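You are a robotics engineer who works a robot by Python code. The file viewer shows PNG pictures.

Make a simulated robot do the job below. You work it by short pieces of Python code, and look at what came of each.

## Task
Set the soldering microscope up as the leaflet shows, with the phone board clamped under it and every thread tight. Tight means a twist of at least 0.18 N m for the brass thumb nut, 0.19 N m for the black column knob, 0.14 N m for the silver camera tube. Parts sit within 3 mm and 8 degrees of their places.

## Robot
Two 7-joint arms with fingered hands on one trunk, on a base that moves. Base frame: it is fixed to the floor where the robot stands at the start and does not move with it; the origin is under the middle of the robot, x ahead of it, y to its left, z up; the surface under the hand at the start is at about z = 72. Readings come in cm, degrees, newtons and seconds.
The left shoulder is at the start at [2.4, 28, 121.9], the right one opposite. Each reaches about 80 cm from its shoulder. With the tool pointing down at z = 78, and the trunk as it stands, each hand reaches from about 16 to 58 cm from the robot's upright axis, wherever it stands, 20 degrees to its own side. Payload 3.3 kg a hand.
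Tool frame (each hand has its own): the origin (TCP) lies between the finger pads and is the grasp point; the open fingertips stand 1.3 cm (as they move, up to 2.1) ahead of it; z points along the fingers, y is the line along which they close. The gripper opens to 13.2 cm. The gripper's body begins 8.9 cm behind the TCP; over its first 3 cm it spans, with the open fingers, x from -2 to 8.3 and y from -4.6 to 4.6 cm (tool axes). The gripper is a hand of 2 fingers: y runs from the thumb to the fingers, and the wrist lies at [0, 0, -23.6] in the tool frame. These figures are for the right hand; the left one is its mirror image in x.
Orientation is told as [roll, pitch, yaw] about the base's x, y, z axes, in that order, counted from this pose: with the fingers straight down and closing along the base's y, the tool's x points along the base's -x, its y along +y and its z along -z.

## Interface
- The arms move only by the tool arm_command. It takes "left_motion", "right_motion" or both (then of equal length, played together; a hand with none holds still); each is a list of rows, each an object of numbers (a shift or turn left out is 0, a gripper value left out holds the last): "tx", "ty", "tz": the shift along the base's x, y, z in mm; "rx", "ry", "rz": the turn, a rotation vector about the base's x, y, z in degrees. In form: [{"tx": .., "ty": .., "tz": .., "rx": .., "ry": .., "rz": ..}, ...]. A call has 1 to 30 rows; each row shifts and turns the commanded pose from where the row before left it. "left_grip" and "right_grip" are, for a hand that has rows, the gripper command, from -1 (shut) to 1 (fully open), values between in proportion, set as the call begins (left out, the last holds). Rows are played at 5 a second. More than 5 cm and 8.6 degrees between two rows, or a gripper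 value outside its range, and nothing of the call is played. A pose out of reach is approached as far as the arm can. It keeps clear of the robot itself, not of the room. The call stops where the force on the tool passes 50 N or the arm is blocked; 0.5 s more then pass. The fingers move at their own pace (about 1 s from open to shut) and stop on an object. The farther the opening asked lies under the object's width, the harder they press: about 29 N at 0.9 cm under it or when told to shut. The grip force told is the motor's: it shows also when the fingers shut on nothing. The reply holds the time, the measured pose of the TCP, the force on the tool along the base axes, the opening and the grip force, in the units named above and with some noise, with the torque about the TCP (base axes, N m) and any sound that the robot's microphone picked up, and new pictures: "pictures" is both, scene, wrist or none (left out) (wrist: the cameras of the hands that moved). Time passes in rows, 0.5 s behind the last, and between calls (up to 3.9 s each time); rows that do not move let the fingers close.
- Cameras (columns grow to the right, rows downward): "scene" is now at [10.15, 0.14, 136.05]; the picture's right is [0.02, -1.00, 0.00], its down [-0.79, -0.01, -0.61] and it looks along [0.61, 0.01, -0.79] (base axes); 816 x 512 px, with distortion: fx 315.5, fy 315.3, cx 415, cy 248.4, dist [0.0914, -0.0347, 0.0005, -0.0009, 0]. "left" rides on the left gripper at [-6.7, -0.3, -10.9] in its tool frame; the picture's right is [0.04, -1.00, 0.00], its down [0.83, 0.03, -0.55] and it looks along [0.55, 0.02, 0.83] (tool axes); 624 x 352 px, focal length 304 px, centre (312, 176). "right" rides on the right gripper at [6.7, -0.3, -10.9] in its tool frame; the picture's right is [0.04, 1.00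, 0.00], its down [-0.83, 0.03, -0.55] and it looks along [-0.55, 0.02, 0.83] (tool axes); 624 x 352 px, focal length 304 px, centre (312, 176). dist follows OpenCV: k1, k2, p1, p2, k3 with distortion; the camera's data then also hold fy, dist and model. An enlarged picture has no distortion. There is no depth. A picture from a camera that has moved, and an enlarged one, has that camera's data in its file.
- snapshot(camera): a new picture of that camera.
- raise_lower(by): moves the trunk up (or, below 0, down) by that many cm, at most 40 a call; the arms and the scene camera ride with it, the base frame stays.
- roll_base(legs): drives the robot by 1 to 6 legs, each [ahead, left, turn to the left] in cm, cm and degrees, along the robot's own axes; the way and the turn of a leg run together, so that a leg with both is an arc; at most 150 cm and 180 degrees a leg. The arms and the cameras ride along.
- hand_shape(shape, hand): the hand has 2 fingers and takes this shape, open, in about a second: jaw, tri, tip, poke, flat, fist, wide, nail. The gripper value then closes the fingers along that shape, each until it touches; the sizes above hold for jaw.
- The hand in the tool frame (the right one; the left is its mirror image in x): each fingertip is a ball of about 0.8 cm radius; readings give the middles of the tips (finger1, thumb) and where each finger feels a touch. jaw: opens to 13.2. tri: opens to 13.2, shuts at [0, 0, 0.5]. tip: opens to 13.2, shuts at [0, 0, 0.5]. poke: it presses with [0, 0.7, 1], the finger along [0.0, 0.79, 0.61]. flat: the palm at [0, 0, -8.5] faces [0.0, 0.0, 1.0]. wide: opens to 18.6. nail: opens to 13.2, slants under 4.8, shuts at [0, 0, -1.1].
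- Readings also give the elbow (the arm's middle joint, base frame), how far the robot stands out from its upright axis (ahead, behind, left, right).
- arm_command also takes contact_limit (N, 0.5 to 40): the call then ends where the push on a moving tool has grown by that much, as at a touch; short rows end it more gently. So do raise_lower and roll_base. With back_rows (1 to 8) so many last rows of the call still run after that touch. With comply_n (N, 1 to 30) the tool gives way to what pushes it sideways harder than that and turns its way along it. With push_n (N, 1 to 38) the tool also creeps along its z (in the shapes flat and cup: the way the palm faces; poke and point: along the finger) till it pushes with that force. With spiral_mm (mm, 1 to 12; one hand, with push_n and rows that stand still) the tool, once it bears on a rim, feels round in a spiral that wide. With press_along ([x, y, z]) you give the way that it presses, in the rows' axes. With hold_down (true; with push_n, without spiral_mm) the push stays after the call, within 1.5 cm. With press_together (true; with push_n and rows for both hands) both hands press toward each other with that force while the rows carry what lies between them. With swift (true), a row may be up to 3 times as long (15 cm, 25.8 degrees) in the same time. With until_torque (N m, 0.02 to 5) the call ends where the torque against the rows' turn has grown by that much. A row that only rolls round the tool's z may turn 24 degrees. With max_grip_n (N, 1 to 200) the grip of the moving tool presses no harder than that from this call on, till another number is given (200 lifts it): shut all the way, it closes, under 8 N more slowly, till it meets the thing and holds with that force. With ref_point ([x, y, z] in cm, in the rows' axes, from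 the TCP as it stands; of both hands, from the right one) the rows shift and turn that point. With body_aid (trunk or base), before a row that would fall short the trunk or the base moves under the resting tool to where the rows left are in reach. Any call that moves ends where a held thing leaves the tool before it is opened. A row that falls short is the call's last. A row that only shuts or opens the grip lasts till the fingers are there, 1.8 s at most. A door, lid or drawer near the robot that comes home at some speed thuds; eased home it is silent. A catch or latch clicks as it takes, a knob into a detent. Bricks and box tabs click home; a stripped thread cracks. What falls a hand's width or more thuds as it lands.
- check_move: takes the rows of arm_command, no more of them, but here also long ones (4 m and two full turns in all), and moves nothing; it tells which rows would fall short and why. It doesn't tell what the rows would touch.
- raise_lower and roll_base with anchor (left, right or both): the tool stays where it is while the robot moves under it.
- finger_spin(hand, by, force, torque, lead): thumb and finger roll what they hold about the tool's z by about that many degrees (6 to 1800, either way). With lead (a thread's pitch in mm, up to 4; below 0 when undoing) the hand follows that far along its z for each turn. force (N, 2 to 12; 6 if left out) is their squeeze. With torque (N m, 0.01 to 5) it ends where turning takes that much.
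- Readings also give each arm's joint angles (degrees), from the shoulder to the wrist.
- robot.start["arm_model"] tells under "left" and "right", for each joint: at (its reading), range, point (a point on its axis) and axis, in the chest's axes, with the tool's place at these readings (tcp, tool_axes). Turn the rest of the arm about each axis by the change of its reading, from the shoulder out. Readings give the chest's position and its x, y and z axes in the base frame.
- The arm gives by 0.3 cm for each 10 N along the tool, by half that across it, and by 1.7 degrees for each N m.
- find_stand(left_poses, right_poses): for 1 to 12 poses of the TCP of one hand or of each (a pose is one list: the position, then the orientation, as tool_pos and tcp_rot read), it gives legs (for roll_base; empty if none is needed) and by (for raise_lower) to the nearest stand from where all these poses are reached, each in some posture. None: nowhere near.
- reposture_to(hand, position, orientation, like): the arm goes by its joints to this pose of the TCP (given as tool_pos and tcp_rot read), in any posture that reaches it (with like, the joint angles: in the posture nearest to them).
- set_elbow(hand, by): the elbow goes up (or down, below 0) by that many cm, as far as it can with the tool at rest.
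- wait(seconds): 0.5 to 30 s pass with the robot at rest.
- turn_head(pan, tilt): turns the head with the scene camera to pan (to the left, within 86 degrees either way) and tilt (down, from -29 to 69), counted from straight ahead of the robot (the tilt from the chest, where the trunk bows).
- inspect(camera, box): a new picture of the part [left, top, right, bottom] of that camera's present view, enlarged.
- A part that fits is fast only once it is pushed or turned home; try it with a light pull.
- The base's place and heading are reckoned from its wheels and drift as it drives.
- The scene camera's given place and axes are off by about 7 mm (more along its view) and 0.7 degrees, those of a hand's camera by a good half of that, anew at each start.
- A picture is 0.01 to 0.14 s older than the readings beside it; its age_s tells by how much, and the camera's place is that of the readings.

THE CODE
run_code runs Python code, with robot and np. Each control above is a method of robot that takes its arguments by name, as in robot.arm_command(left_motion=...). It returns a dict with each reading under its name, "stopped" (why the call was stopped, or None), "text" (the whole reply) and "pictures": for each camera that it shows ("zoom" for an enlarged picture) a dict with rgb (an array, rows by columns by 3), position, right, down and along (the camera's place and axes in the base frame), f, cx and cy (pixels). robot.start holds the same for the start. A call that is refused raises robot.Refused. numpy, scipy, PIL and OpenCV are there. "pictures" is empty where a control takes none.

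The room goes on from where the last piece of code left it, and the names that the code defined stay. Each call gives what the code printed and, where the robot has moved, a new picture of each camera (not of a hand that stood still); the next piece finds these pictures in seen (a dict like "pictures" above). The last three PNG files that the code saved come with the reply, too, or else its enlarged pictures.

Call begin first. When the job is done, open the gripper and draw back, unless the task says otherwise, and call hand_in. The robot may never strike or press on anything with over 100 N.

Request:
begin()

```text
The code runs in /workdir/runs/start0.
time_s: 0.0
left_tool_pos: [36.95, 17.49, 101.86]
left_tcp_rot: [0.0, 0.1, 0.0]
left_contact_force: [1.3, -0.4, -0.7]
left_ft_torque: [-0.01, 0.0, 0.0]
left_gripper_width: 13.2
left_grasp_force: 0.0
left_shape: jaw
left_fingertips: [[-0.01, 7.47, 0.52], [-0.09, -7.51, 0.52]]
left_joint angles: [116.1, 21.9, -99.7, 105.6, -83.6, 22.1, -97.0]
left_elbow: [28.11, 36.26, 133.2]
right_tool_pos: [37.14, -17.2, 102.49]
right_tcp_rot: [0.0, 0.1, 0.0]
right_contact_force: [0.2, -0.8, 0.9]
right_ft_torque: [0.02, 0.03, 0.01]
right_gripper_width: 13.21
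right_grasp_force: 0.1
right_shape: jaw
right_fingertips: [[-0.01, 7.4, 0.49], [-0.01, -7.42, 0.47]]
right_joint angles: [125.0, 19.4, -111.8, 106.5, -71.6, 27.6, 85.5]
right_elbow: [26.57, -35.36, 136.87]
trunk travel left (down, up): [-50.0, 26.1]
robot x, y, heading: [0.26, 0.08, 0.1]
stands out: [46.1, 28.0, 42.1, 41.5]
chest position: [0.83, 0.09, 121.92]
chest axes: [[0.9997, 0.0, -0.0237], [0.0, 1.0, 0.0], [0.0237, 0.0, 0.9997]]
head pan, tilt: [1.0, 52.1]
at 0 s; pictures: scene, right, left
```

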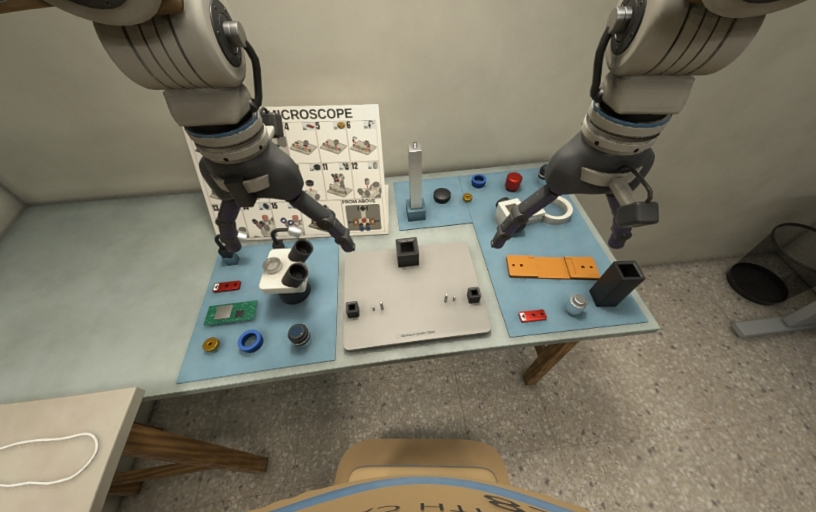

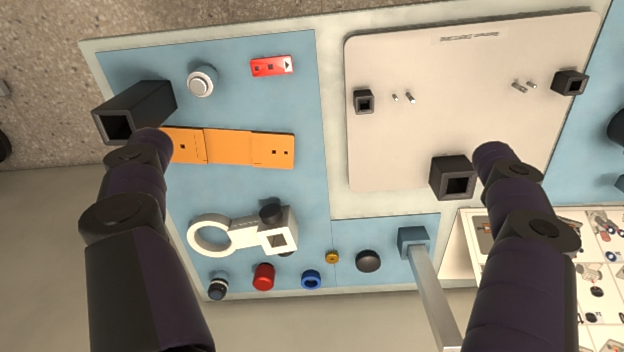

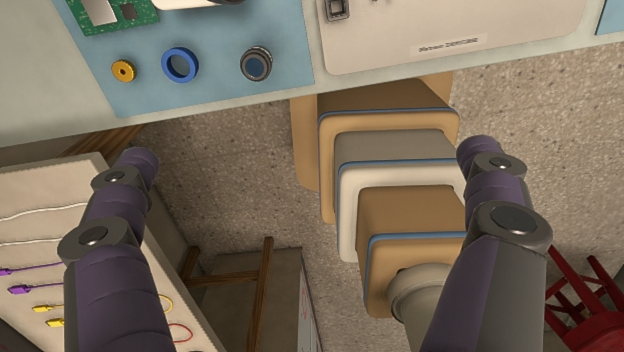

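```python
print({k:v for k,v in robot.start.items() if k not in('pictures','text')})
print({k:{kk:vv for kk,vv in v.items() if kk!='rgb'} for k,v in robot.start['pictures'].items()})
r=robot.inspect(camera='scene',box=[180,90,400,250])
print(r['text'])
print({k:{kk:(vv if kk!='rgb' else vv.shape) for kk,vv in v.items()} for k,v in r['pictures'].items()})
```

```text
{'stopped': None, 'time_s': 0.0, 'left_tool_pos': [36.95, 17.49, 101.86], 'left_tcp_rot': [0.0, 0.1, 0.0], 'left_contact_force': [1.3, -0.4, -0.7], 'left_ft_torque': [-0.01, 0.0, 0.0], 'left_gripper_width': 13.2, 'left_grasp_force': 0.0, 'left_shape': 'jaw', 'left_fingertips': [[-0.01, 7.47, 0.52], [-0.09, -7.51, 0.52]], 'left_joint angles': [116.1, 21.9, -99.7, 105.6, -83.6, 22.1, -97.0], 'left_elbow': [28.11, 36.26, 133.2], 'right_tool_pos': [37.14, -17.2, 102.49], 'right_tcp_rot': [0.0, 0.1, 0.0], 'right_contact_force': [0.2, -0.8, 0.9], 'right_ft_torque': [0.02, 0.03, 0.01], 'right_gripper_width': 13.21, 'right_grasp_force': 0.1, 'right_shape': 'jaw', 'right_fingertips': [[-0.01, 7.4, 0.49], [-0.01, -7.42, 0.47]], 'right_joint angles': [125.0, 19.4, -111.8, 106.5, -71.6, 27.6, 85.5], 'right_elbow': [26.57, -35.36, 136.87], 'trunk travel left (down, up)': [-50.0, 26.1], 'robot x, y, heading': [0.26, 0.08, 0.1], 'stands out': [46.1, 28.0, 42.1, 41.5], 'chest position': [0.83, 0.09, 121.92], 'chest axes': [[0.9997, 0.0, -0.0237], [0.0, 1.0, 0.0], [0.0237, 0.0, 0.9997]], 'head pan, tilt': [1.0, 52.1], 'arm_model': {'left': {'at': [116.11, 21.95, -99.66, 105.64, -83.64, 22.05, -97.03], 'range': [[-66.0, 170.0], [-23.0, 147.0], [-147.0, 147.0], [2.0, 144.0], [-84.0, 84.0], [-115.0, 115.0], [-172.0, 172.0]], 'point': [[1.52, 21.41, 0.09], [1.52, 28.02, 0.09], [8.78, 31.28, 3.68], [26.87, 36.31, 12.11], [32.72,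 17.2, 11.29], [35.53, 17.53, 4.8], [35.68, 17.53, -0.69]], 'axis': [[0.0, -1.0, 0.0], [-0.4436, 0.0, 0.8962], [-0.8313, -0.3737, -0.4115], [0.3811, 0.1557, -0.9113], [-0.9096, -0.1134, -0.3997], [-0.1224, 0.9925, -0.0031], [-0.0265, -0.0002, 0.9996]], 'slides': [False, False, False, False, False, False, False], 'tcp': [36.16, 17.53, -18.82], 'tool_axes': [[-0.9996, -0.0001, -0.0265], [-0.0001, 1.0, 0.0002], [0.0265, 0.0002, -0.9996]]}, 'right': {'at': [125.04, 19.38, -111.77, 106.52, -71.59, 27.61, 85.53], 'range': [[-66.0, 170.0], [-23.0, 147.0], [-147.0, 147.0], [2.0, 144.0], [-84.0, 84.0], [-115.0, 115.0], [-172.0, 172.0]], 'point': [[1.52, -21.42, 0.09], [1.52, -28.03, 0.09], [8.24, -30.93, 4.85], [25.26, -35.21, 15.59], [32.24, -16.91, 11.53], [35.67, -17.17, 5.35], [35.82, -17.17, -0.15]], 'axis': [[0.0, -1.0, 0.0], [0.5773, 0.0, -0.8165], [0.7702, -0.3319, 0.5446], [-0.4356, 0.3499, 0.8294], [0.8709, -0.0691, 0.4866], [0.0783, 0.9969, 0.0014], [0.0264, -0.0006, -0.9997]], 'slides': [False, False, False, False, False, False, False], 'tcp': [36.29, -17.18, -18.28], 'tool_axes': [[-0.9997, 0.0003, -0.0264], [0.0004, 1.0, -0.0006], [0.0264, -0.0006, -0.9997]]}}}
{'scene': {'position': array([ 10.15,   0.14, 136.05]), 'right': array([ 0.0171, -0.9999,  0.    ]), 'down': array([-0.7914, -0.0135, -0.6111]), 'along': array([ 0.611 ,  0.0105, -0.7916]), 'f': 315.5, 'cx': 415.0, 'cy': 248.4, 'fy': 315.3, 'dist': array([ 0.0914, -0.0347,  0.0005, -0.0009,  0.    ]), 'model': 'radial', 'age_s': 0.025}, 'right': {'position': array([ 30.29, -17.36, 113.34]), 'right': array([-0.0403,  0.9992, -0.0017]), 'down': array([0.834 , 0.0346, 0.5507]), 'along': array([ 0.5503,  0.0208, -0.8347]), 'f': 304.0, 'cx': 312.0, 'cy': 176.0, 'age_s': 0.035}, 'left': {'position': array([ 43.76,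  17.21, 112.76]), 'right': array([-4.220e-02, -9.991e-01, -8.000e-04]), 'down': array([-0.8313,  0.0347,  0.5547]), 'along': array([-0.5542,  0.0241, -0.832 ]), 'f': 304.0, 'cx': 312.0, 'cy': 176.0, 'age_s': 0.054}}
3.25 times; it has an f, cx and cy of its own
{'zoom': {'position': array([ 10.15,   0.14, 136.05]), 'right': array([ 0.0171, -0.9999,  0.    ]), 'down': array([-0.7914, -0.0135, -0.6111]), 'along': array([ 0.611 ,  0.0105, -0.7916]), 'f': 1024.6, 'cx': 798.8, 'cy': 504.6, 'age_s': 0.025, 'rgb': (510, 816, 3)}}
at 0 s; pictures: 002_zoom.png
```

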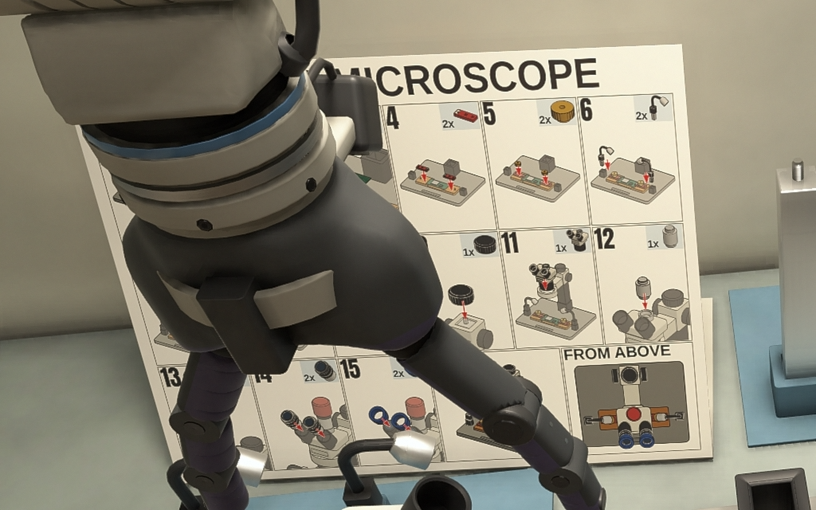

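```python
import numpy as np, cv2, json, pickle
from scipy.spatial.transform import Rotation as Rot
from PIL import Image
np.set_printoptions(precision=2,suppress=True,linewidth=160)
R0=np.diag([-1.,1,-1])
ST=dict(robot.start)
def upd(r):
    for k,v in r.items():
        if k not in('pictures',): ST[k]=v
    return r
def rpy2R(rpy): return Rot.from_euler('xyz',rpy,degrees=True).as_matrix()@R0
def R2rpy(R): return Rot.from_matrix(R@R0.T).as_euler('xyz',degrees=True)
def pose(h): return np.array(ST[h+'_tool_pos'],float), rpy2R(ST[h+'_tcp_rot'])
def mkrows(dp_cm,rv_deg,step=3.0,astep=6.0,n=None):
    dp=np.array(dp_cm,float);rv=np.array(rv_deg,float)
    if n is None: n=max(1,int(np.ceil(np.linalg.norm(dp)/step)),int(np.ceil(np.linalg.norm(rv)/astep)))
    return [dict(tx=float(dp[0]*10/n),ty=float(dp[1]*10/n),tz=float(dp[2]*10/n),rx=float(rv[0]/n),ry=float(rv[1]/n),rz=float(rv[2]/n)) for _ in range(n)]
def brief(h,r=None):
    s=ST
    print(h,'pos',s[h+'_tool_pos'],'rot',s[h+'_tcp_rot'],'F',s[h+'_contact_force'],'T',s[h+'_ft_torque'],'w',s[h+'_gripper_width'],'g',s[h+'_grasp_force'],'stop:',s.get('stopped'))
def cmd(h,rows,grip=None,**kw):
    a={h+'_motion':rows}
    if grip is not None: a[h+'_grip']=float(grip)
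    a.update(kw)
    return upd(robot.arm_command(**a))
r=upd(robot.arm_command(left_motion=mkrows([-12,25,3],[0,0,0],n=10),right_motion=mkrows([-12,-25,3],[0,0,0],n=10)))
print(r['text'])
```

```text
time_s: 3.2
left_tool_pos: [25.41, 41.15, 104.95]
left_tcp_rot: [0.0, 0.1, 0.0]
left_contact_force: [-0.4, -0.5, 0.5]
left_ft_torque: [0.01, 0.0, 0.01]
left_gripper_width: 13.2
left_grasp_force: 0.0
left_shape: jaw
left_fingertips: [[-0.01, 7.47, 0.52], [-0.09, -7.51, 0.52]]
left_joint angles: [166.2, 64.1, -144.9, 132.8, -85.0, 30.3, -124.6]
left_elbow: [8.2, 53.52, 134.93]
left hand out of reach, approached as far as the arm can: row 10 (row 10: joint 3, 5 at its end (1 is at the shoulder); short by 1.6 cm and 0.0 degrees)
right_tool_pos: [25.5, -41.2, 105.49]
right_tcp_rot: [-0.1, 0.1, 0.0]
right_contact_force: [-0.4, -0.2, 0.1]
right_ft_torque: [-0.02, 0.0, -0.03]
right_gripper_width: 13.21
right_grasp_force: 0.2
right_shape: jaw
right_fingertips: [[-0.01, 7.4, 0.49], [-0.01, -7.42, 0.47]]
right_joint angles: [167.1, 63.2, -145.2, 132.2, -85.0, 31.4, 55.0]
right_elbow: [8.37, -53.43, 135.71]
right hand out of reach, approached as far as the arm can: row 10 (row 10: joint 3, 5 at its end (1 is at the shoulder); short by 1.1 cm and 0.0 degrees)
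left joints allow a turn about the tool's z of: [40.0, -290.0]
right joints allow a turn about the tool's z of: [110.0, -220.0]
trunk travel left (down, up): [-50.0, 26.1]
robot x, y, heading: [0.26, 0.08, 0.1]
stands out: [34.6, 28.0, 60.8, 60.7]
chest position: [0.55, 0.03, 121.57]
chest axes: [[0.9998, 0.0, -0.0219], [0.0, 1.0, 0.0], [0.0219, 0.0, 0.9998]]
head pan, tilt: [1.0, 52.1]
at 3 s; pictures: scene, right, left
```

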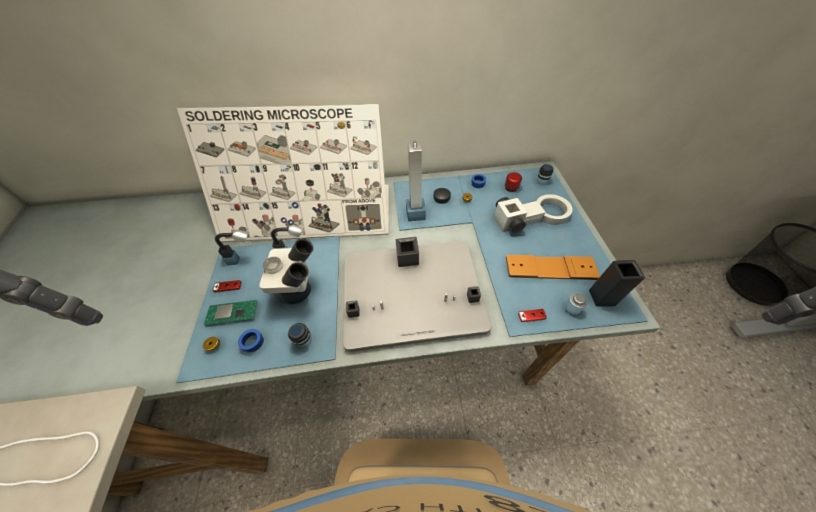

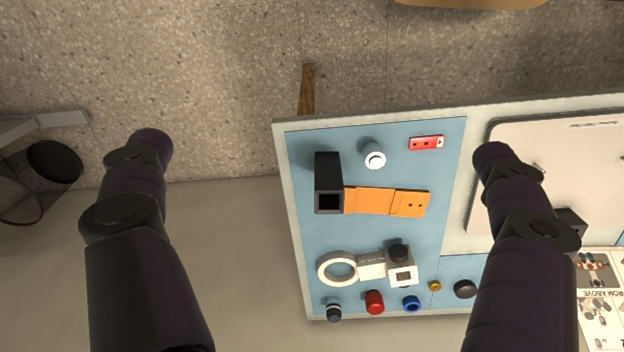

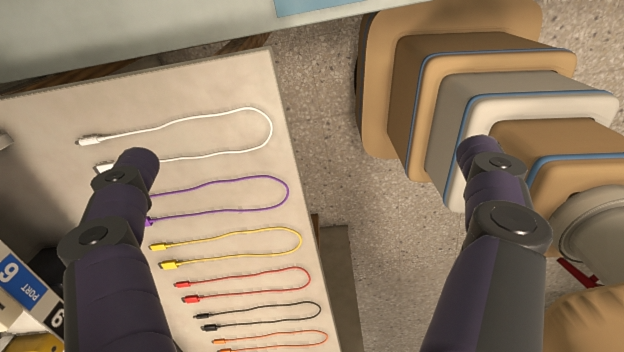

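```python
def zoom(cam,box,name=None):
    r=robot.inspect(camera=cam,box=[int(b) for b in box])
    p=r['pictures']['zoom']
    if name: Image.fromarray(p['rgb']).save(name)
    return p
z=zoom('scene',[170,95,400,245])
z=zoom('scene',[180,115,300,190])
z=zoom('scene',[275,115,395,190])
```

```text
at 3 s; pictures: 005_zoom.png, 006_zoom.png, 007_zoom.png
```

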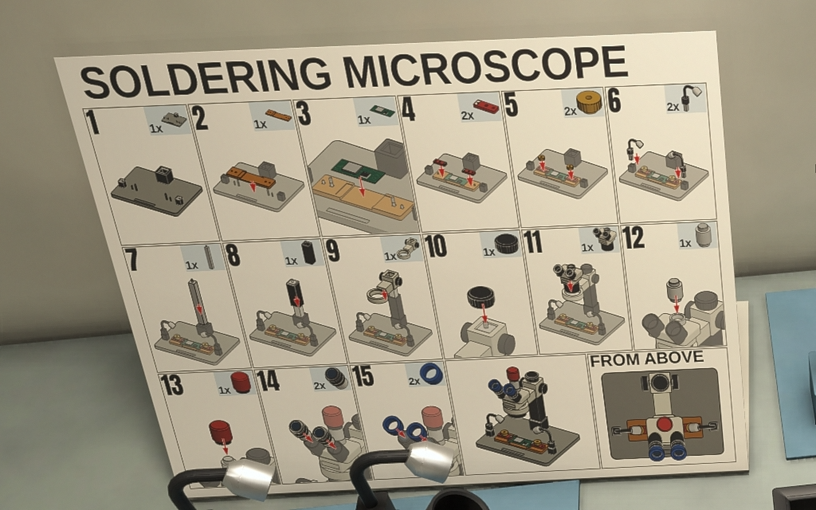

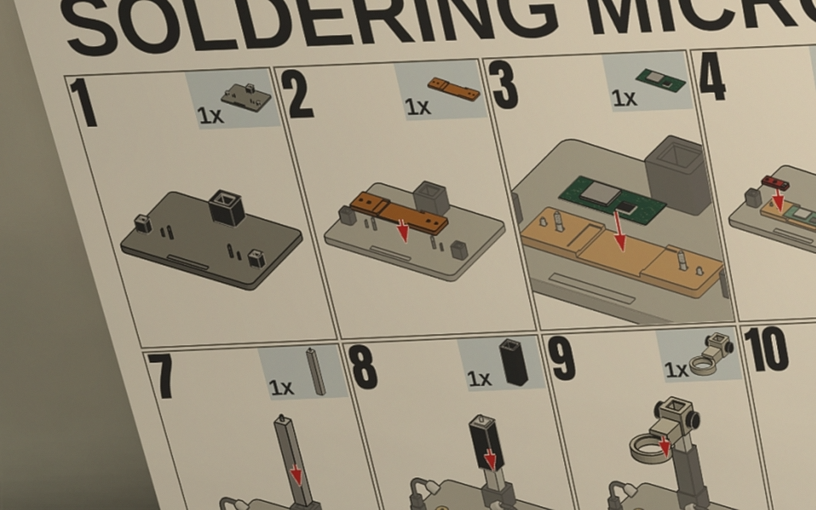

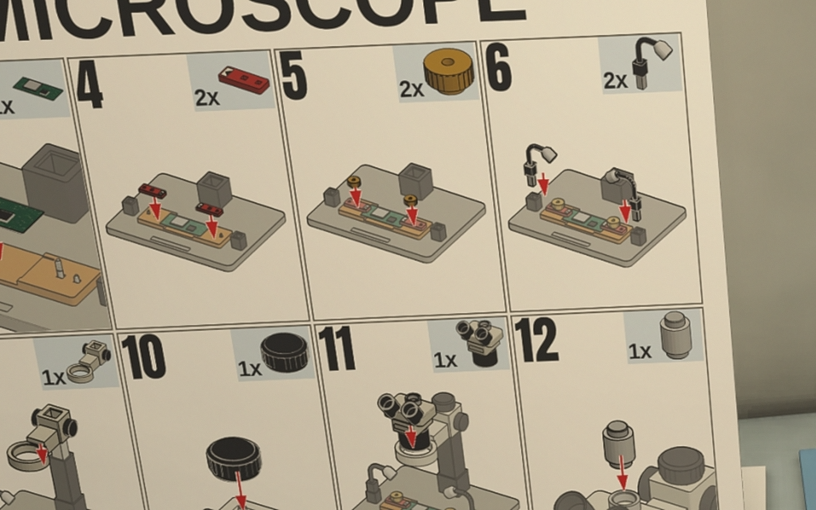

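```python
z=zoom('scene',[195,160,305,240])
z=zoom('scene',[290,160,390,240])
z=zoom('scene',[335,195,390,237])
```

```text
at 3 s; pictures: 008_zoom.png, 009_zoom.png, 010_zoom.png
```

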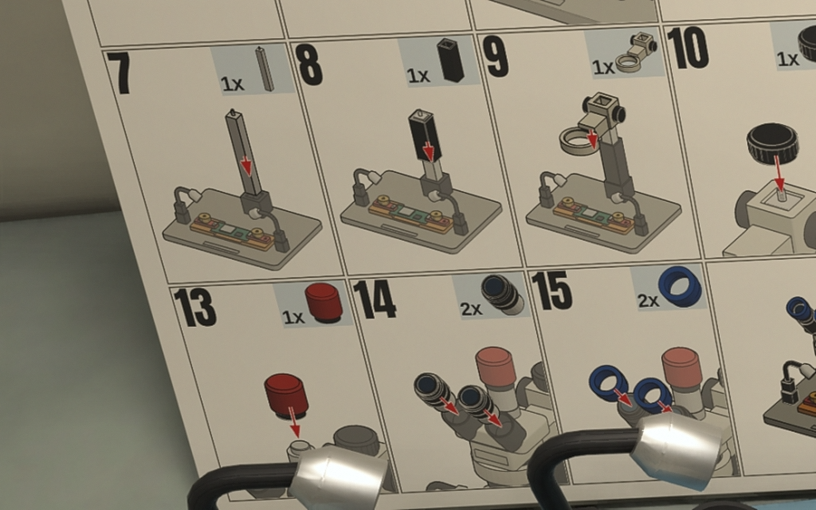

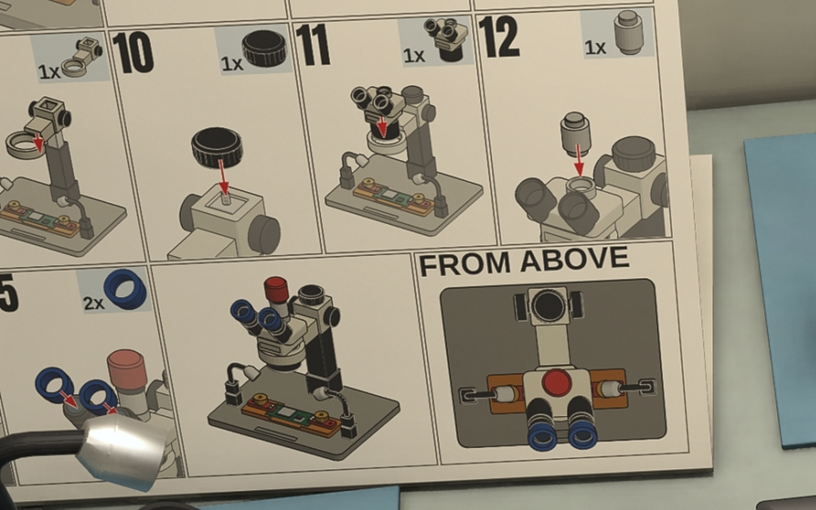

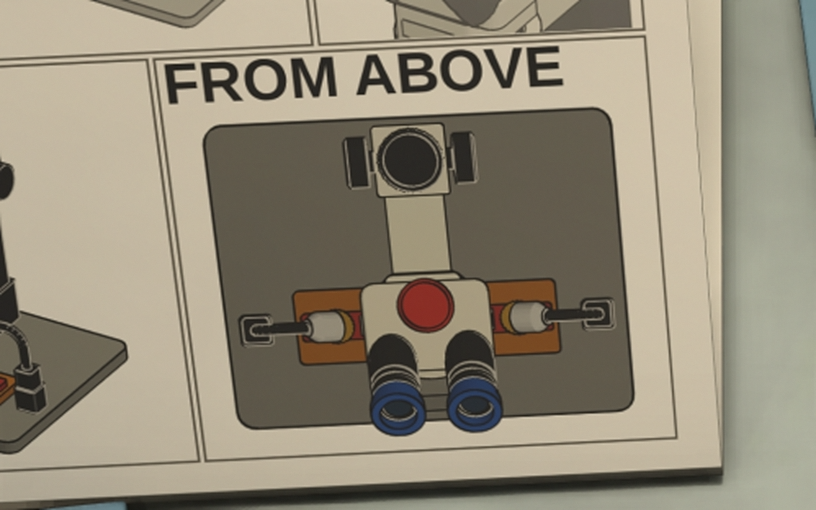

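```python
z=zoom('scene',[180,220,350,370])
z=zoom('scene',[330,225,510,355])
z=zoom('scene',[390,130,660,340])
```

```text
at 3 s; pictures: 011_zoom.png, 012_zoom.png, 013_zoom.png
```

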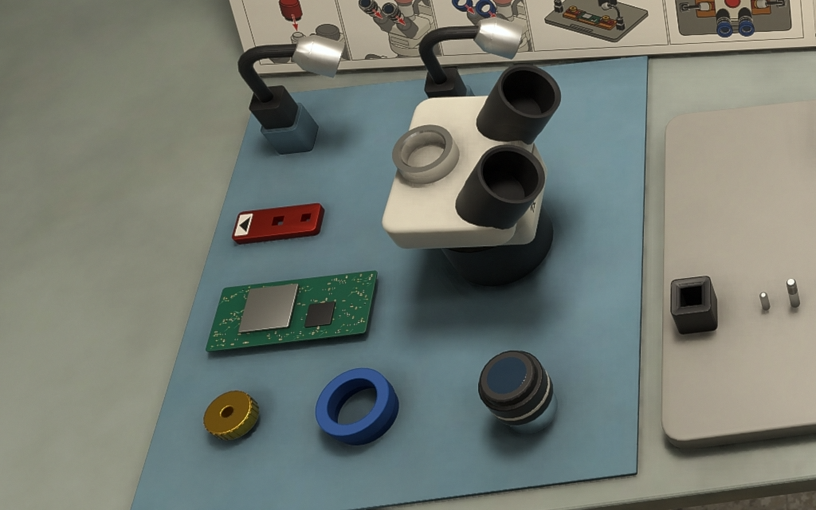

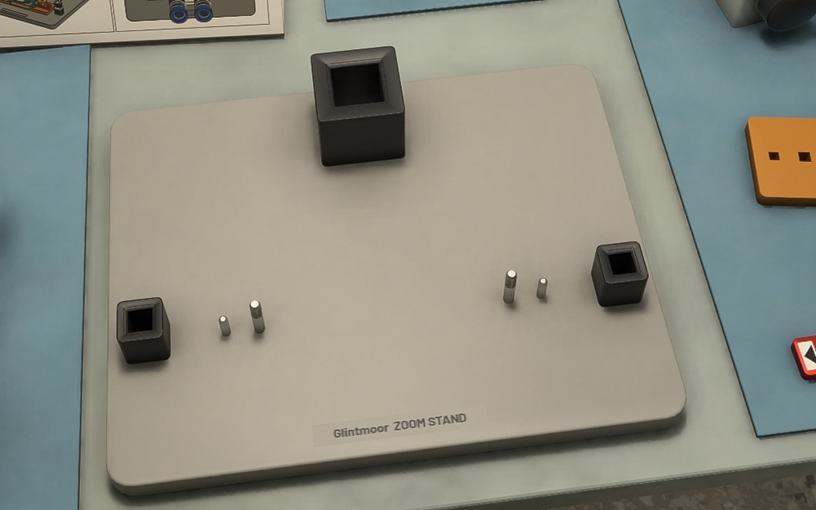

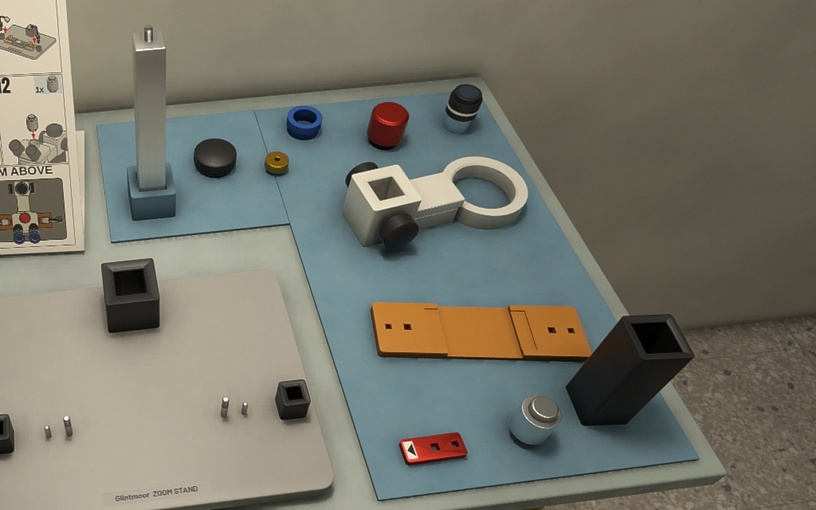

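```python
def camM(p): return np.array([p['right'],p['down'],p['along']],float)
def ray(p,u,v):
    fx=p['f'];fy=p.get('fy',fx)
    if p.get('dist') is not None:
        K=np.array([[fx,0,p['cx']],[0,fy,p['cy']],[0,0,1.]])
        x,y=cv2.undistortPoints(np.array([[[u,v]]],float),K,np.array(p['dist'],float))[0,0]
    else: x,y=(u-p['cx'])/fx,(v-p['cy'])/fy
    d=camM(p).T@np.array([x,y,1.]);return np.array(p['position'],float),d/np.linalg.norm(d)
def onz(p,u,v,z):
    o,d=ray(p,u,v);return o+d*(z-o[2])/d[2]
def proj(p,X):
    X=np.atleast_2d(np.array(X,float));c=(X-p['position'])@camM(p).T
    x=c[:,0]/c[:,2];y=c[:,1]/c[:,2]
    if p.get('dist') is not None:
        k1,k2,p1,p2,k3=p['dist'];r2=x*x+y*y;g=1+k1*r2+k2*r2*r2+k3*r2**3
        x,y=x*g+2*p1*x*y+p2*(r2+2*x*x),y*g+p1*(r2+2*y*y)+2*p2*x*y
    return np.c_[p['f']*x+p['cx'],p.get('fy',p['f'])*y+p['cy']]
def tri(obs):
    A=np.zeros((3,3));b=np.zeros(3)
    rs=[ray(*o) for o in obs]
    for o,d in rs:
        M=np.eye(3)-np.outer(d,d);A+=M;b+=M@o
    X=np.linalg.solve(A,b)
    return X,[float(np.linalg.norm(np.cross(X-o,d))) for o,d in rs]
S=seen['scene']
pts={'baseFL':(344,351),'baseFR':(492,334),'baseBR':(468,241),'baseBL':(344,251),'colsock':(408,264),'Lsock':(353,316),'Rsock':(474,301),
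'orange':(553,267),'redR':(533,316),'tube':(576,309),'sleeve':(608,297),'armblk':(511,222),'ring':(556,211),'eyeR':(545,179),'cap':(513,187),'cupR':(478,183),'nutR':(467,199),'knob':(442,198),'col':(416,216),
'head':(294,290),'eyeL':(301,339),'cupL':(251,342),'nutL':(211,346),'pcb':(231,313),'redL':(227,286),'lamp1':(231,260),'lamp2':(282,253),'tabFR':(662,328),'tabBR':(553,160),'tabFL':(145,397),'leafBL':(215,243),'leafBR':(388,234)}
for k,v in pts.items(): print(k,onz(S,*v,72))
```

```text
baseFL [32.93 14.92 72.  ]
baseFR [ 37.01 -15.58  72.  ]
baseBR [ 62.18 -12.79  72.  ]
baseBL [58.35 18.99 72.  ]
colsock [54.59  2.64 72.  ]
Lsock [40.56 14.22 72.  ]
Rsock [ 44.67 -12.62  72.  ]
orange [ 54.38 -32.5   72.  ]
redR [ 41.35 -24.98  72.  ]
tube [ 43.3  -34.59  72.  ]
sleeve [ 46.5  -42.42  72.  ]
armblk [ 69.04 -24.98  72.  ]
ring [ 73.32 -37.94  72.  ]
eyeR [ 86.83 -38.    72.  ]
cap [ 83.21 -27.88  72.  ]
cupR [ 84.94 -17.7   72.  ]
nutR [ 77.94 -13.82  72.  ]
knob [78.26 -6.58 72.  ]
col [70.93  0.91 72.  ]
head [46.93 28.58 72.  ]
eyeL [35.38 24.15 72.  ]
cupL [34.77 34.01 72.  ]
nutL [33.98 41.54 72.  ]
pcb [41.17 40.4  72.  ]
redL [47.88 43.82 72.  ]
lamp1 [55.18 45.65 72.  ]
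lamp2 [57.48 34.2  72.  ]
tabFR [ 39.51 -50.61  72.  ]
tabBR [ 96.03 -42.53  72.  ]
tabFL [24.69 49.17 72.  ]
leafBL [60.38 51.45 72.  ]
leafBR [64.22  8.25 72.  ]
at 3 s; pictures: none, as the robot has not moved
```

```python
r=upd(robot.turn_head(pan=-60,tilt=45));Image.fromarray(r['pictures']['scene']['rgb']).save('a.png');PR=r['pictures']['scene']
r=upd(robot.turn_head(pan=60,tilt=45));Image.fromarray(r['pictures']['scene']['rgb']).save('b.png');PL=r['pictures']['scene']
r=upd(robot.turn_head(pan=0,tilt=69));PD=r['pictures']['scene']
print(r['text'])
```

```text
time_s: 9.1
left_tool_pos: [25.42, 41.15, 104.95]
left_tcp_rot: [0.0, 0.1, 0.0]
left_contact_force: [-0.3, 0.4, 0.2]
left_ft_torque: [0.0, -0.02, 0.0]
left_gripper_width: 13.2
left_grasp_force: 0.1
left_shape: jaw
left_fingertips: [[-0.01, 7.47, 0.52], [-0.09, -7.51, 0.52]]
left_joint angles: [166.1, 64.1, -144.9, 132.7, -85.0, 30.4, -124.6]
left_elbow: [8.2, 53.52, 134.93]
right_tool_pos: [25.58, -41.2, 105.45]
right_tcp_rot: [0.0, 0.1, 0.0]
right_contact_force: [-0.1, -0.2, -0.3]
right_ft_torque: [-0.04, -0.01, -0.02]
right_gripper_width: 13.21
right_grasp_force: 0.1
right_shape: jaw
right_fingertips: [[-0.01, 7.4, 0.49], [-0.01, -7.42, 0.47]]
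right_joint angles: [166.8, 63.2, -145.2, 132.0, -84.8, 31.2, 55.0]
right_elbow: [8.13, -53.46, 135.45]
trunk travel left (down, up): [-50.0, 26.1]
robot x, y, heading: [0.26, 0.08, 0.1]
stands out: [34.6, 28.0, 60.8, 60.6]
chest position: [0.56, 0.03, 121.57]
chest axes: [[0.9998, 0.0, -0.022], [0.0, 1.0, 0.0], [0.022, 0.0, 0.9998]]
head pan, tilt: [-0.1, 68.7]
at 9 s; pictures: scene, a.png, b.png
```

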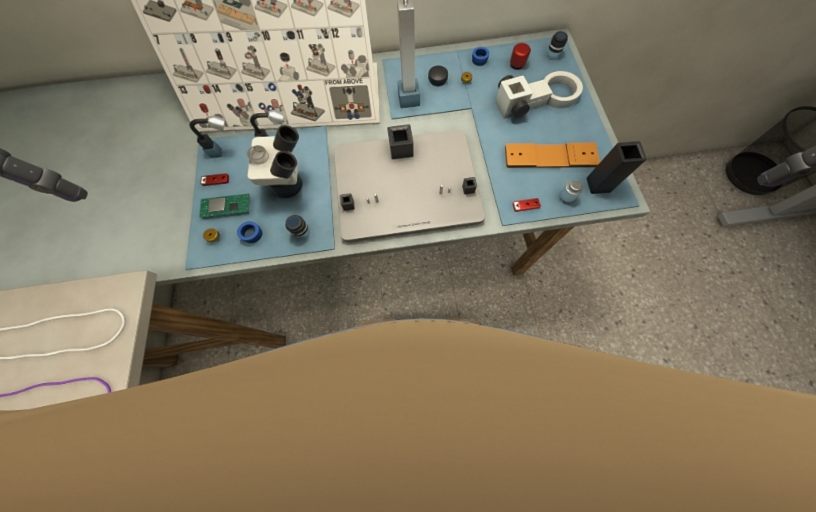

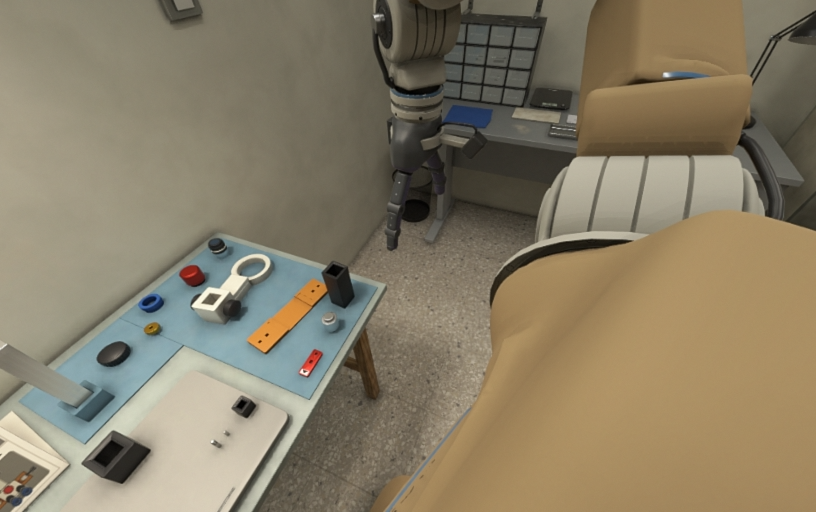

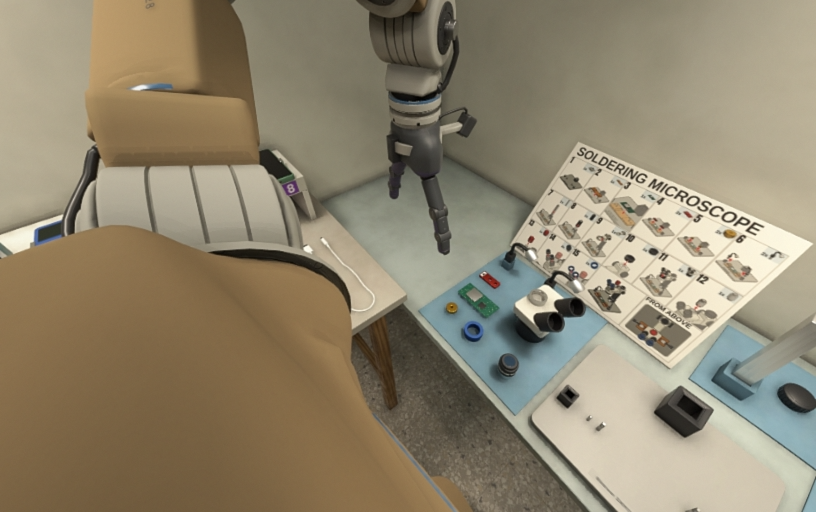

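```python
import time
def delta(h,pos=None,R=None):
    p,Rc=pose(h)
    dp=np.zeros(3) if pos is None else np.array(pos,float)-p
    rv=np.zeros(3) if R is None else Rot.from_matrix(R@Rc.T).as_rotvec(degrees=True)
    return dp,rv
def asR(r):
    if r is None: return None
    r=np.array(r,float)
    return r if r.shape==(3,3) else rpy2R(r)
def chk(h,rows):
    return robot.check_move(**{h+'_motion':rows})
def warn(r):
    for l in r['text'].split('\n'):
        if any(w in l for w in('out of reach','stopped','sound','heard','touch','blocked','fell','left the','slid')): print('  !',l)
r=upd(robot.turn_head(pan=0,tilt=52))
dp,rv=delta('right',[42,-14,92],rpy2R([0,0,0]))
c=chk('right',mkrows(dp,rv));print(c)
```

```text
{'stopped': None, 'text': 'every row is in reach\nright fingertips at the last pose, as now bent (base frame): [[42.0, -6.5, 91.5], [42.0, -21.3, 91.5]]', 'every row is in reach': '', 'right fingertips at the last pose, as now bent (base frame)': [[42.0, -6.5, 91.5], [42.0, -21.3, 91.5]], 'pictures': {}}
at 10 s; pictures: scene
```

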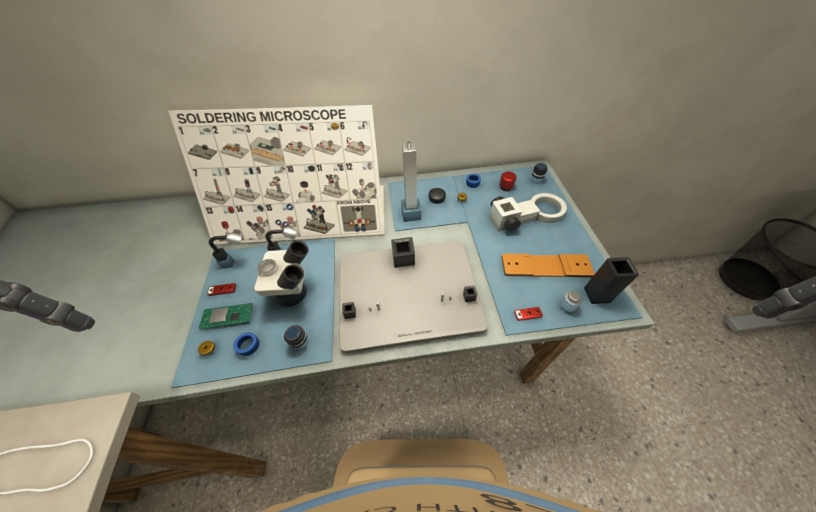

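```python
def go(h,pos=None,R=None,step=3.0,astep=6.0,grip=None,force=False,quiet=False,**kw):
    dp,rv=delta(h,pos,asR(R))
    rows=mkrows(dp,rv,step,astep)
    if not force:
        c=chk(h,mkrows(dp,rv,n=min(30,len(rows))))
        if 'every row is in reach' not in c['text']:
            print('CHECK:',c['text']);raise RuntimeError('out of reach')
    for i in range(0,len(rows),30):
        r=cmd(h,rows[i:i+30],grip,**kw);warn(r)
        if r['stopped']: break
    if not quiet: brief(h)
    return r
def tiles(cam,nx=2):
    W,H=(816,512) if cam=='scene' else (624,352)
    out=[]
    for j in range(nx):
        for i in range(nx):
            out.append(zoom(cam,[i*W/nx,j*H/nx,(i+1)*W/nx,(j+1)*H/nx]))
    return out
r=go('right',[42,-8,92],[0,0,0])
t=time.time();T=tiles('right');print(time.time()-t)
for p in T: print({k:(v if k!='rgb' else v.shape) for k,v in p.items()})
r=robot.snapshot(camera='right');print(r.keys());print(r['text'])
```

```text
right pos [41.93, -7.82, 91.84] rot [-0.3, 0.2, 0.0] F [-0.5, -1.0, -0.3] T [-0.02, 0.03, 0.0] w 13.21 g 0.0 stop: None
2.7718183994293213
{'position': array([ 35.15,  -7.98, 102.64]), 'right': array([-0.04,  1.  , -0.  ]), 'down': array([0.84, 0.04, 0.55]), 'along': array([ 0.55,  0.02, -0.84]), 'f': 607.9, 'cx': 624.0, 'cy': 352.0, 'age_s': 0.025, 'rgb': (352, 624, 3)}
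{'position': array([ 35.15,  -7.98, 102.64]), 'right': array([-0.04,  1.  , -0.  ]), 'down': array([0.84, 0.04, 0.55]), 'along': array([ 0.55,  0.02, -0.84]), 'f': 607.9, 'cx': 0.0, 'cy': 352.0, 'age_s': 0.025, 'rgb': (352, 624, 3)}
{'position': array([ 35.15,  -7.98, 102.64]), 'right': array([-0.04,  1.  , -0.  ]), 'down': array([0.84, 0.04, 0.55]), 'along': array([ 0.55,  0.02, -0.84]), 'f': 607.9, 'cx': 624.0, 'cy': 0.0, 'age_s': 0.025, 'rgb': (352, 624, 3)}
{'position': array([ 35.15,  -7.98, 102.64]), 'right': array([-0.04,  1.  , -0.  ]), 'down': array([0.84, 0.04, 0.55]), 'along': array([ 0.55,  0.02, -0.84]), 'f': 607.9, 'cx': 0.0, 'cy': 0.0, 'age_s': 0.025, 'rgb': (352, 624, 3)}
dict_keys(['stopped', 'text', 'taken', 'pictures'])
taken
at 13 s; pictures: scene, right, 024_zoom.png, 025_zoom.png, 026_zoom.png
```

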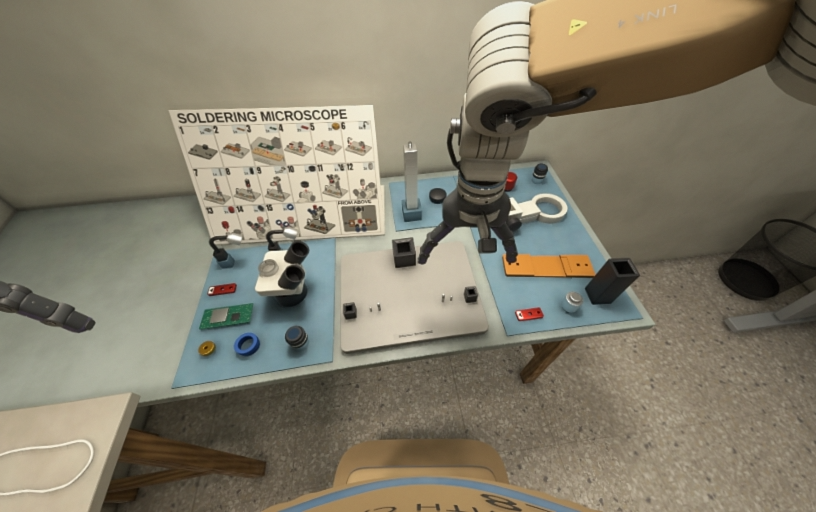

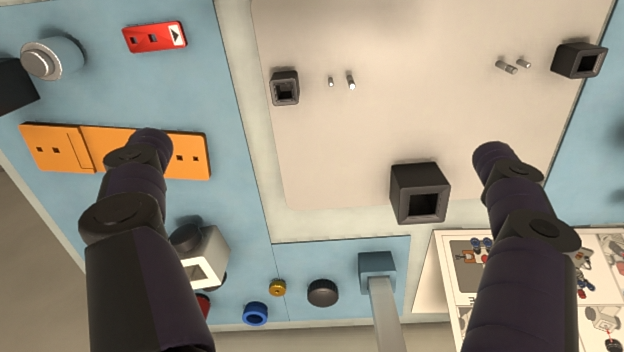

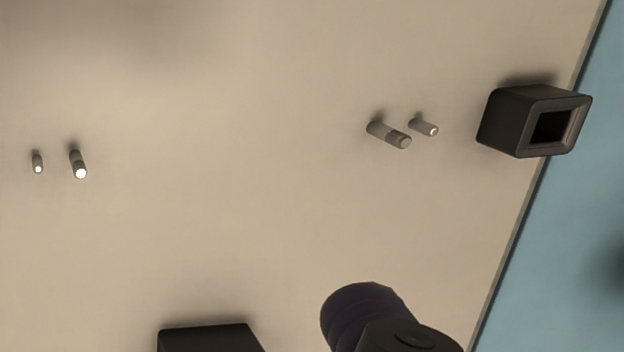

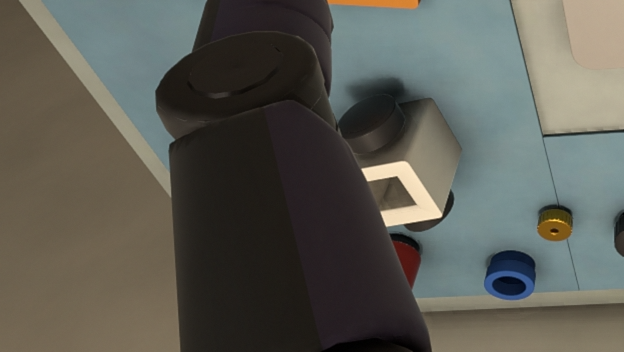

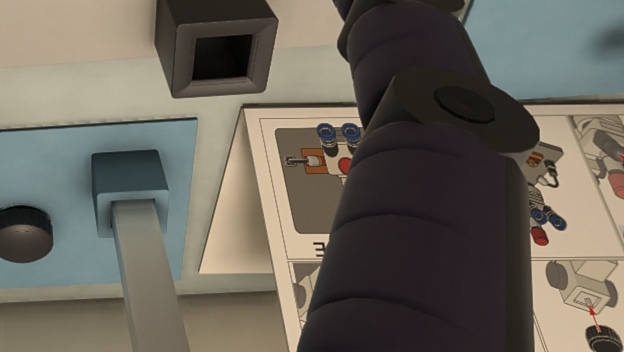

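```python
r=upd(robot.hand_shape(shape='wide',hand='right'))
r=go('right',[46,-30,92],[0,0,0])
z=zoom('right',[200,40,460,190])
```

```text
right pos [45.83, -30.18, 92.15] rot [0.0, 0.3, -0.1] F [0.0, 0.3, 0.3] T [0.03, 0.01, -0.04] w 18.59 g 0.0 stop: None
at 16 s; pictures: scene, right, 032_zoom.png
```

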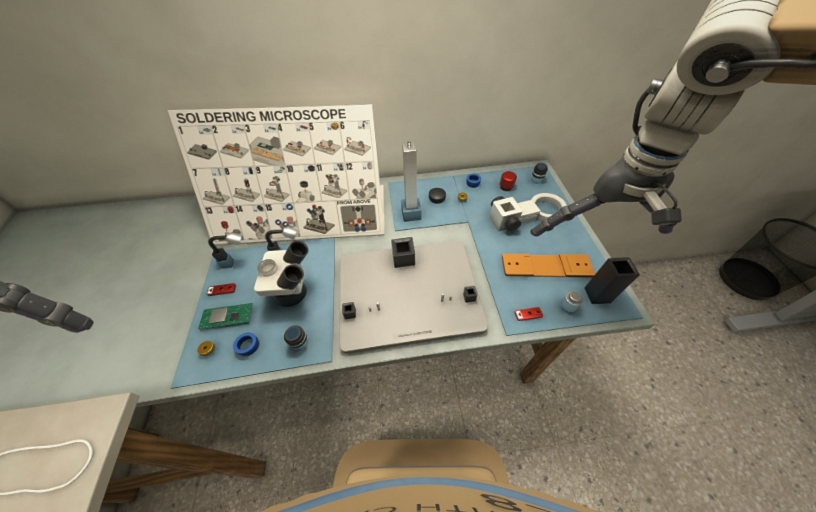

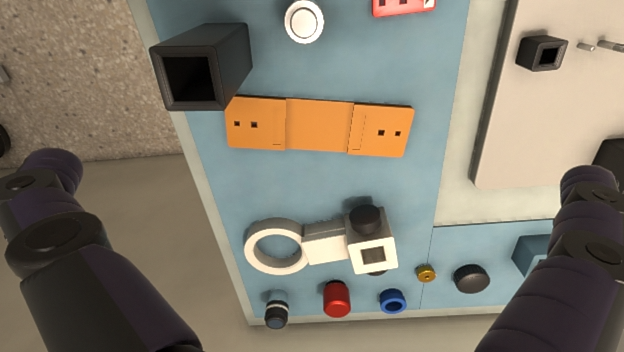

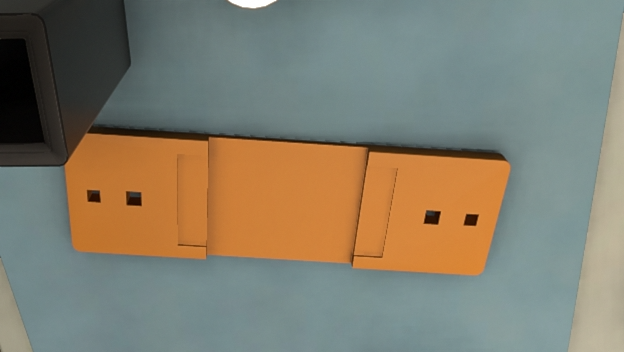

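```python
CAL={'right':(np.zeros(3),np.zeros(3)),'left':(np.zeros(3),np.zeros(3)),'scene':(np.zeros(3),np.zeros(3))}
def fix(p,cam,cal=None):
    t,w=CAL[cam] if cal is None else cal
    M=camM(p);U,_,Vt=np.linalg.svd(M);M=U@Vt
    q=dict(p);q['raw']=p
    M2=Rot.from_rotvec(w,degrees=True).as_matrix()@M
    q['position']=np.array(p['position'])+M.T@t
    q['right'],q['down'],q['along']=M2
    q['cam']=cam
    return q
def zoomat(cam,base,X,half=26,name=None):
    W,H=(816,512) if cam=='scene' else (624,352)
    u,v=proj(base,X)[0]
    hw=half*W/H
    if not(0<u<W and 0<v<H): return None
    u=min(max(u,hw),W-hw);v=min(max(v,half),H-half)
    p=fix(zoom(cam,[round(u-hw),round(v-half),round(u+hw),round(v+half)],name),cam)
    p['tool']=pose(cam) if cam!='scene' else None
    return p
def snap(cam):
    p=fix(robot.snapshot(camera=cam)['pictures'][cam],cam)
    p['tool']=pose(cam) if cam!='scene' else None
    return p
def holes(p,col='orange'):
    im=cv2.GaussianBlur(p['rgb'].astype(np.float32),(0,0),0.8)
    s=im[...,0]-im[...,2] if col=='orange' else im[...,0]-im[...,1]
    hi=np.percentile(s[s>0.6*np.percentile(s,98)],50)
    m=(s>0.62*hi).astype(np.uint8)
    cs,hier=cv2.findContours(m,cv2.RETR_CCOMP,cv2.CHAIN_APPROX_NONE)
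    out=[]
    for c,hh in zip(cs,hier[0]):
        if hh[3]>=0:
            a=cv2.contourArea(c)
            if a>60:
                mm=cv2.moments(c);rc=cv2.minAreaRect(c)
                if a/(rc[1][0]*rc[1][1])>0.65 and max(rc[1])/min(rc[1])<2.5: out.append((mm['m10']/mm['m00'],mm['m01']/mm['m00'],a))
    return out
B=snap('right')
H0=[onz(B,u,v,73) for u,v in[(237,124),(254,125),(381,132),(398,133)]]
print(np.array(H0))
OBS={'right':[],'left':[]}
def collect(cam,marks,col,pairs,vid):
    B=snap(cam);n=0
    for pr in pairs:
        p=zoomat(cam,B,np.mean([marks[i] for i in pr],0),half=34)
        if p is None: continue
        try: hs=holes(p,col)
        except Exception as e: continue
        if len(hs)<len(pr): continue
        pj=proj(p,[marks[i] for i in pr])
        import itertools
        best=min(itertools.permutations(range(len(hs)),len(pr)),key=lambda s:sum(np.sum((np.array(hs[k][:2])-pj[j])**2) for j,k in enumerate(s)))
        for j,k in enumerate(best):
            e=np.array(hs[k][:2])-pj[j]
            if np.linalg.norm(e)<90:
                raw={kk:vv for kk,vv in p['raw'].items() if kk!='rgb'}
                OBS[cam].append((vid,(col,pr[j]),raw,hs[k][0],hs[k][1]));n+=1
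                print('  ',pr[j],np.round(e,1),int(hs[k][2]),end='')
    print(' n',n)
collect('right',H0,'orange',[(0,1),(2,3)],0)
```

```text
[[ 52.46 -37.63  73.  ]
 [ 52.5  -35.83  73.  ]
 [ 52.79 -22.21  73.  ]
 [ 52.83 -20.35  73.  ]]
   0 [-0.  -2.7] 776   1 [ 0.3 -2.4] 1071   2 [0.7 2.5] 1034   3 [-1.5  2.9] 727 n 4
at 16 s; pictures: 036_zoom.png, 037_zoom.png
```

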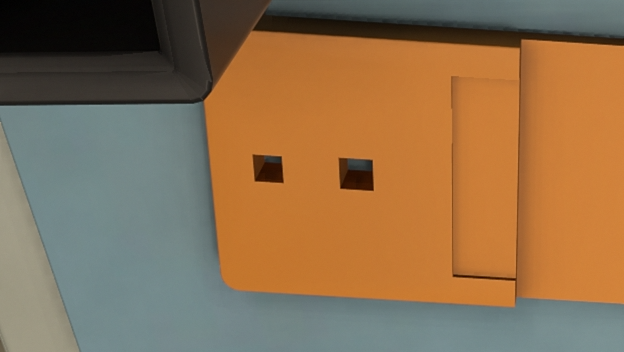

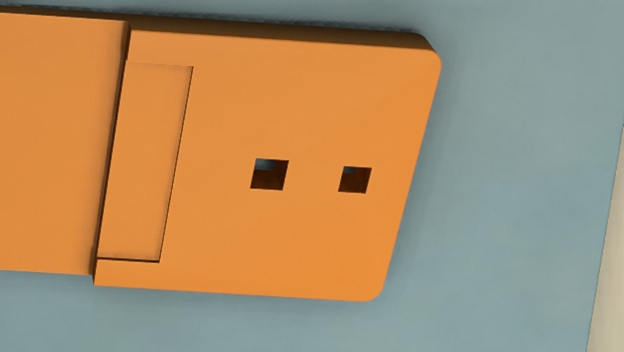

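```python
def still(h,n=1):
    return cmd(h,[{'tx':0}]*n)
C=np.array([52.6,-29,73])
vid=1
plan=[([47,-24,91],[0,0,-45]),([51,-22,92],[0,0,-75]),([42,-29,92],[0,-20,0]),([52,-29,92],[0,20,0]),([46,-36,93],[18,0,0]),([46,-20,92],[-18,0,0]),([47,-31,91],[0,0,45]),([50,-31,91],[0,0,90]),([50,-28,92],[0,15,135]),([50,-28,92],[0,20,180])]
for pos,rpy in plan:
    try: go('right',pos,rpy,quiet=True)
    except RuntimeError as e: print('skip',pos,rpy);continue
    still('right');brief('right')
    collect('right',H0,'orange',[(0,1),(2,3)],vid);vid+=1
```

```text
right pos [47.17, -23.97, 91.0] rot [-0.1, -0.5, -44.8] F [0.2, 0.0, 0.1] T [0.01, 0.0, 0.02] w 18.59 g 0.1 stop: None
   0 [11.9 15.8] 547   1 [12.  16.1] 815   2 [10.9 25.8] 1323   3 [ 7.9 29. ] 1036 n 4
right pos [51.09, -22.06, 91.93] rot [0.1, 0.0, -75.2] F [-0.4, -0.4, 0.2] T [-0.01, 0.0, -0.03] w 18.59 g 0.0 stop: None
   0 [23.5 19.1] 474   1 [24.2 19.5] 714   2 [31.  29.4] 1449   3 [30.7 34. ] 1158 n 4
right pos [41.7, -29.06, 92.25] rot [0.2, -20.1, -0.2] F [-0.7, 0.5, -0.5] T [0.02, -0.01, 0.02] w 18.59 g 0.0 stop: None
   0 [-11.   -5.9] 685   1 [-10.5  -5.9] 933   2 [-9.3 -3.6] 888   3 [-11.4  -3.5] 635 n 4
CHECK: right hand would fall short: row 6, 7 (row 6: joint 3 at its end (1 is at the shoulder); short by 1.3 cm and 5.0 degrees; no clear posture reaches the last pose from here; it does with the base 10.0 cm ahead and 0.0 to the left; it does with the tool turned by [0.0, -15.0, 0.0] degrees about the base axes; with body_aid the robot looks for a place from which the rows are in reach)
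right fingertips at the last pose, as now bent (base frame): [[52.5, -18.6, 93.1], [52.7, -39.0, 93.3]]
skip [52, -29, 92] [0, 20, 0]
right pos [46.1, -35.93, 92.93] rot [17.8, 0.2, 0.7] F [-0.5, -0.1, -0.1] T [-0.01, 0.01, -0.04] w 18.59 g 0.0 stop: None
   0 [-3.  -2.7] 895   1 [-1.6 -2.4] 1172   2 [4.9 1.4] 802   3 [3.9 1.6] 549 n 4
right pos [45.74, -19.72, 91.74] rot [-18.1, -0.2, -0.1] F [-0.4, 0.3, -0.3] T [-0.02, 0.03, 0.04] w 18.59 g 0.0 stop: None
   0 [-9.8 -7.2] 539   1 [-9.9 -7.1] 775   2 [-14.1  -3.9] 1036   3 [-17.2  -4.2] 776 n 4
right pos [47.18, -31.12, 91.25] rot [0.1, -0.1, 44.7] F [0.3, 0.4, 0.4] T [0.0, 0.05, -0.02] w 18.59 g 0.0 stop: None
   0 [ -1.3 -38.8] 1306   1 [ -0.2 -36.6] 1686   2 [  3.  -22.1] 945   3 [  2.2 -22.2] 630 n 4
right pos [50.01, -31.08, 90.96] rot [0.4, 0.0, 90.0] F [0.2, -0.1, 0.0] T [0.01, 0.01, 0.02] w 18.59 g 0.2 stop: None
   2 [ 25.5 -38.1] 1092   3 [ 24.7 -37.9] 702 n 2
right pos [50.01, -27.94, 92.07] rot [0.0, 15.0, 135.2] F [-1.0, 0.9, 0.1] T [0.02, 0.0, 0.0] w 18.59 g 0.0 stop: None
   2 [ 59.5 -47.4] 1312   3 [ 60.5 -48.2] 882 n 2
right pos [50.0, -28.06, 91.99] rot [-0.3, 19.8, -179.9] F [0.3, -0.5, -0.2] T [-0.01, 0.02, -0.02] w 18.59 g 0.1 stop: None
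   0 [ 85.2 -14.4] 974   1 [ 84.  -14.6] 1375   2 [ 80.2 -18.7] 1427   3 [ 83.1 -18.4] 1021 n 4
at 40 s; pictures: scene, right, 085_zoom.png, 090_zoom.png, 091_zoom.png
```

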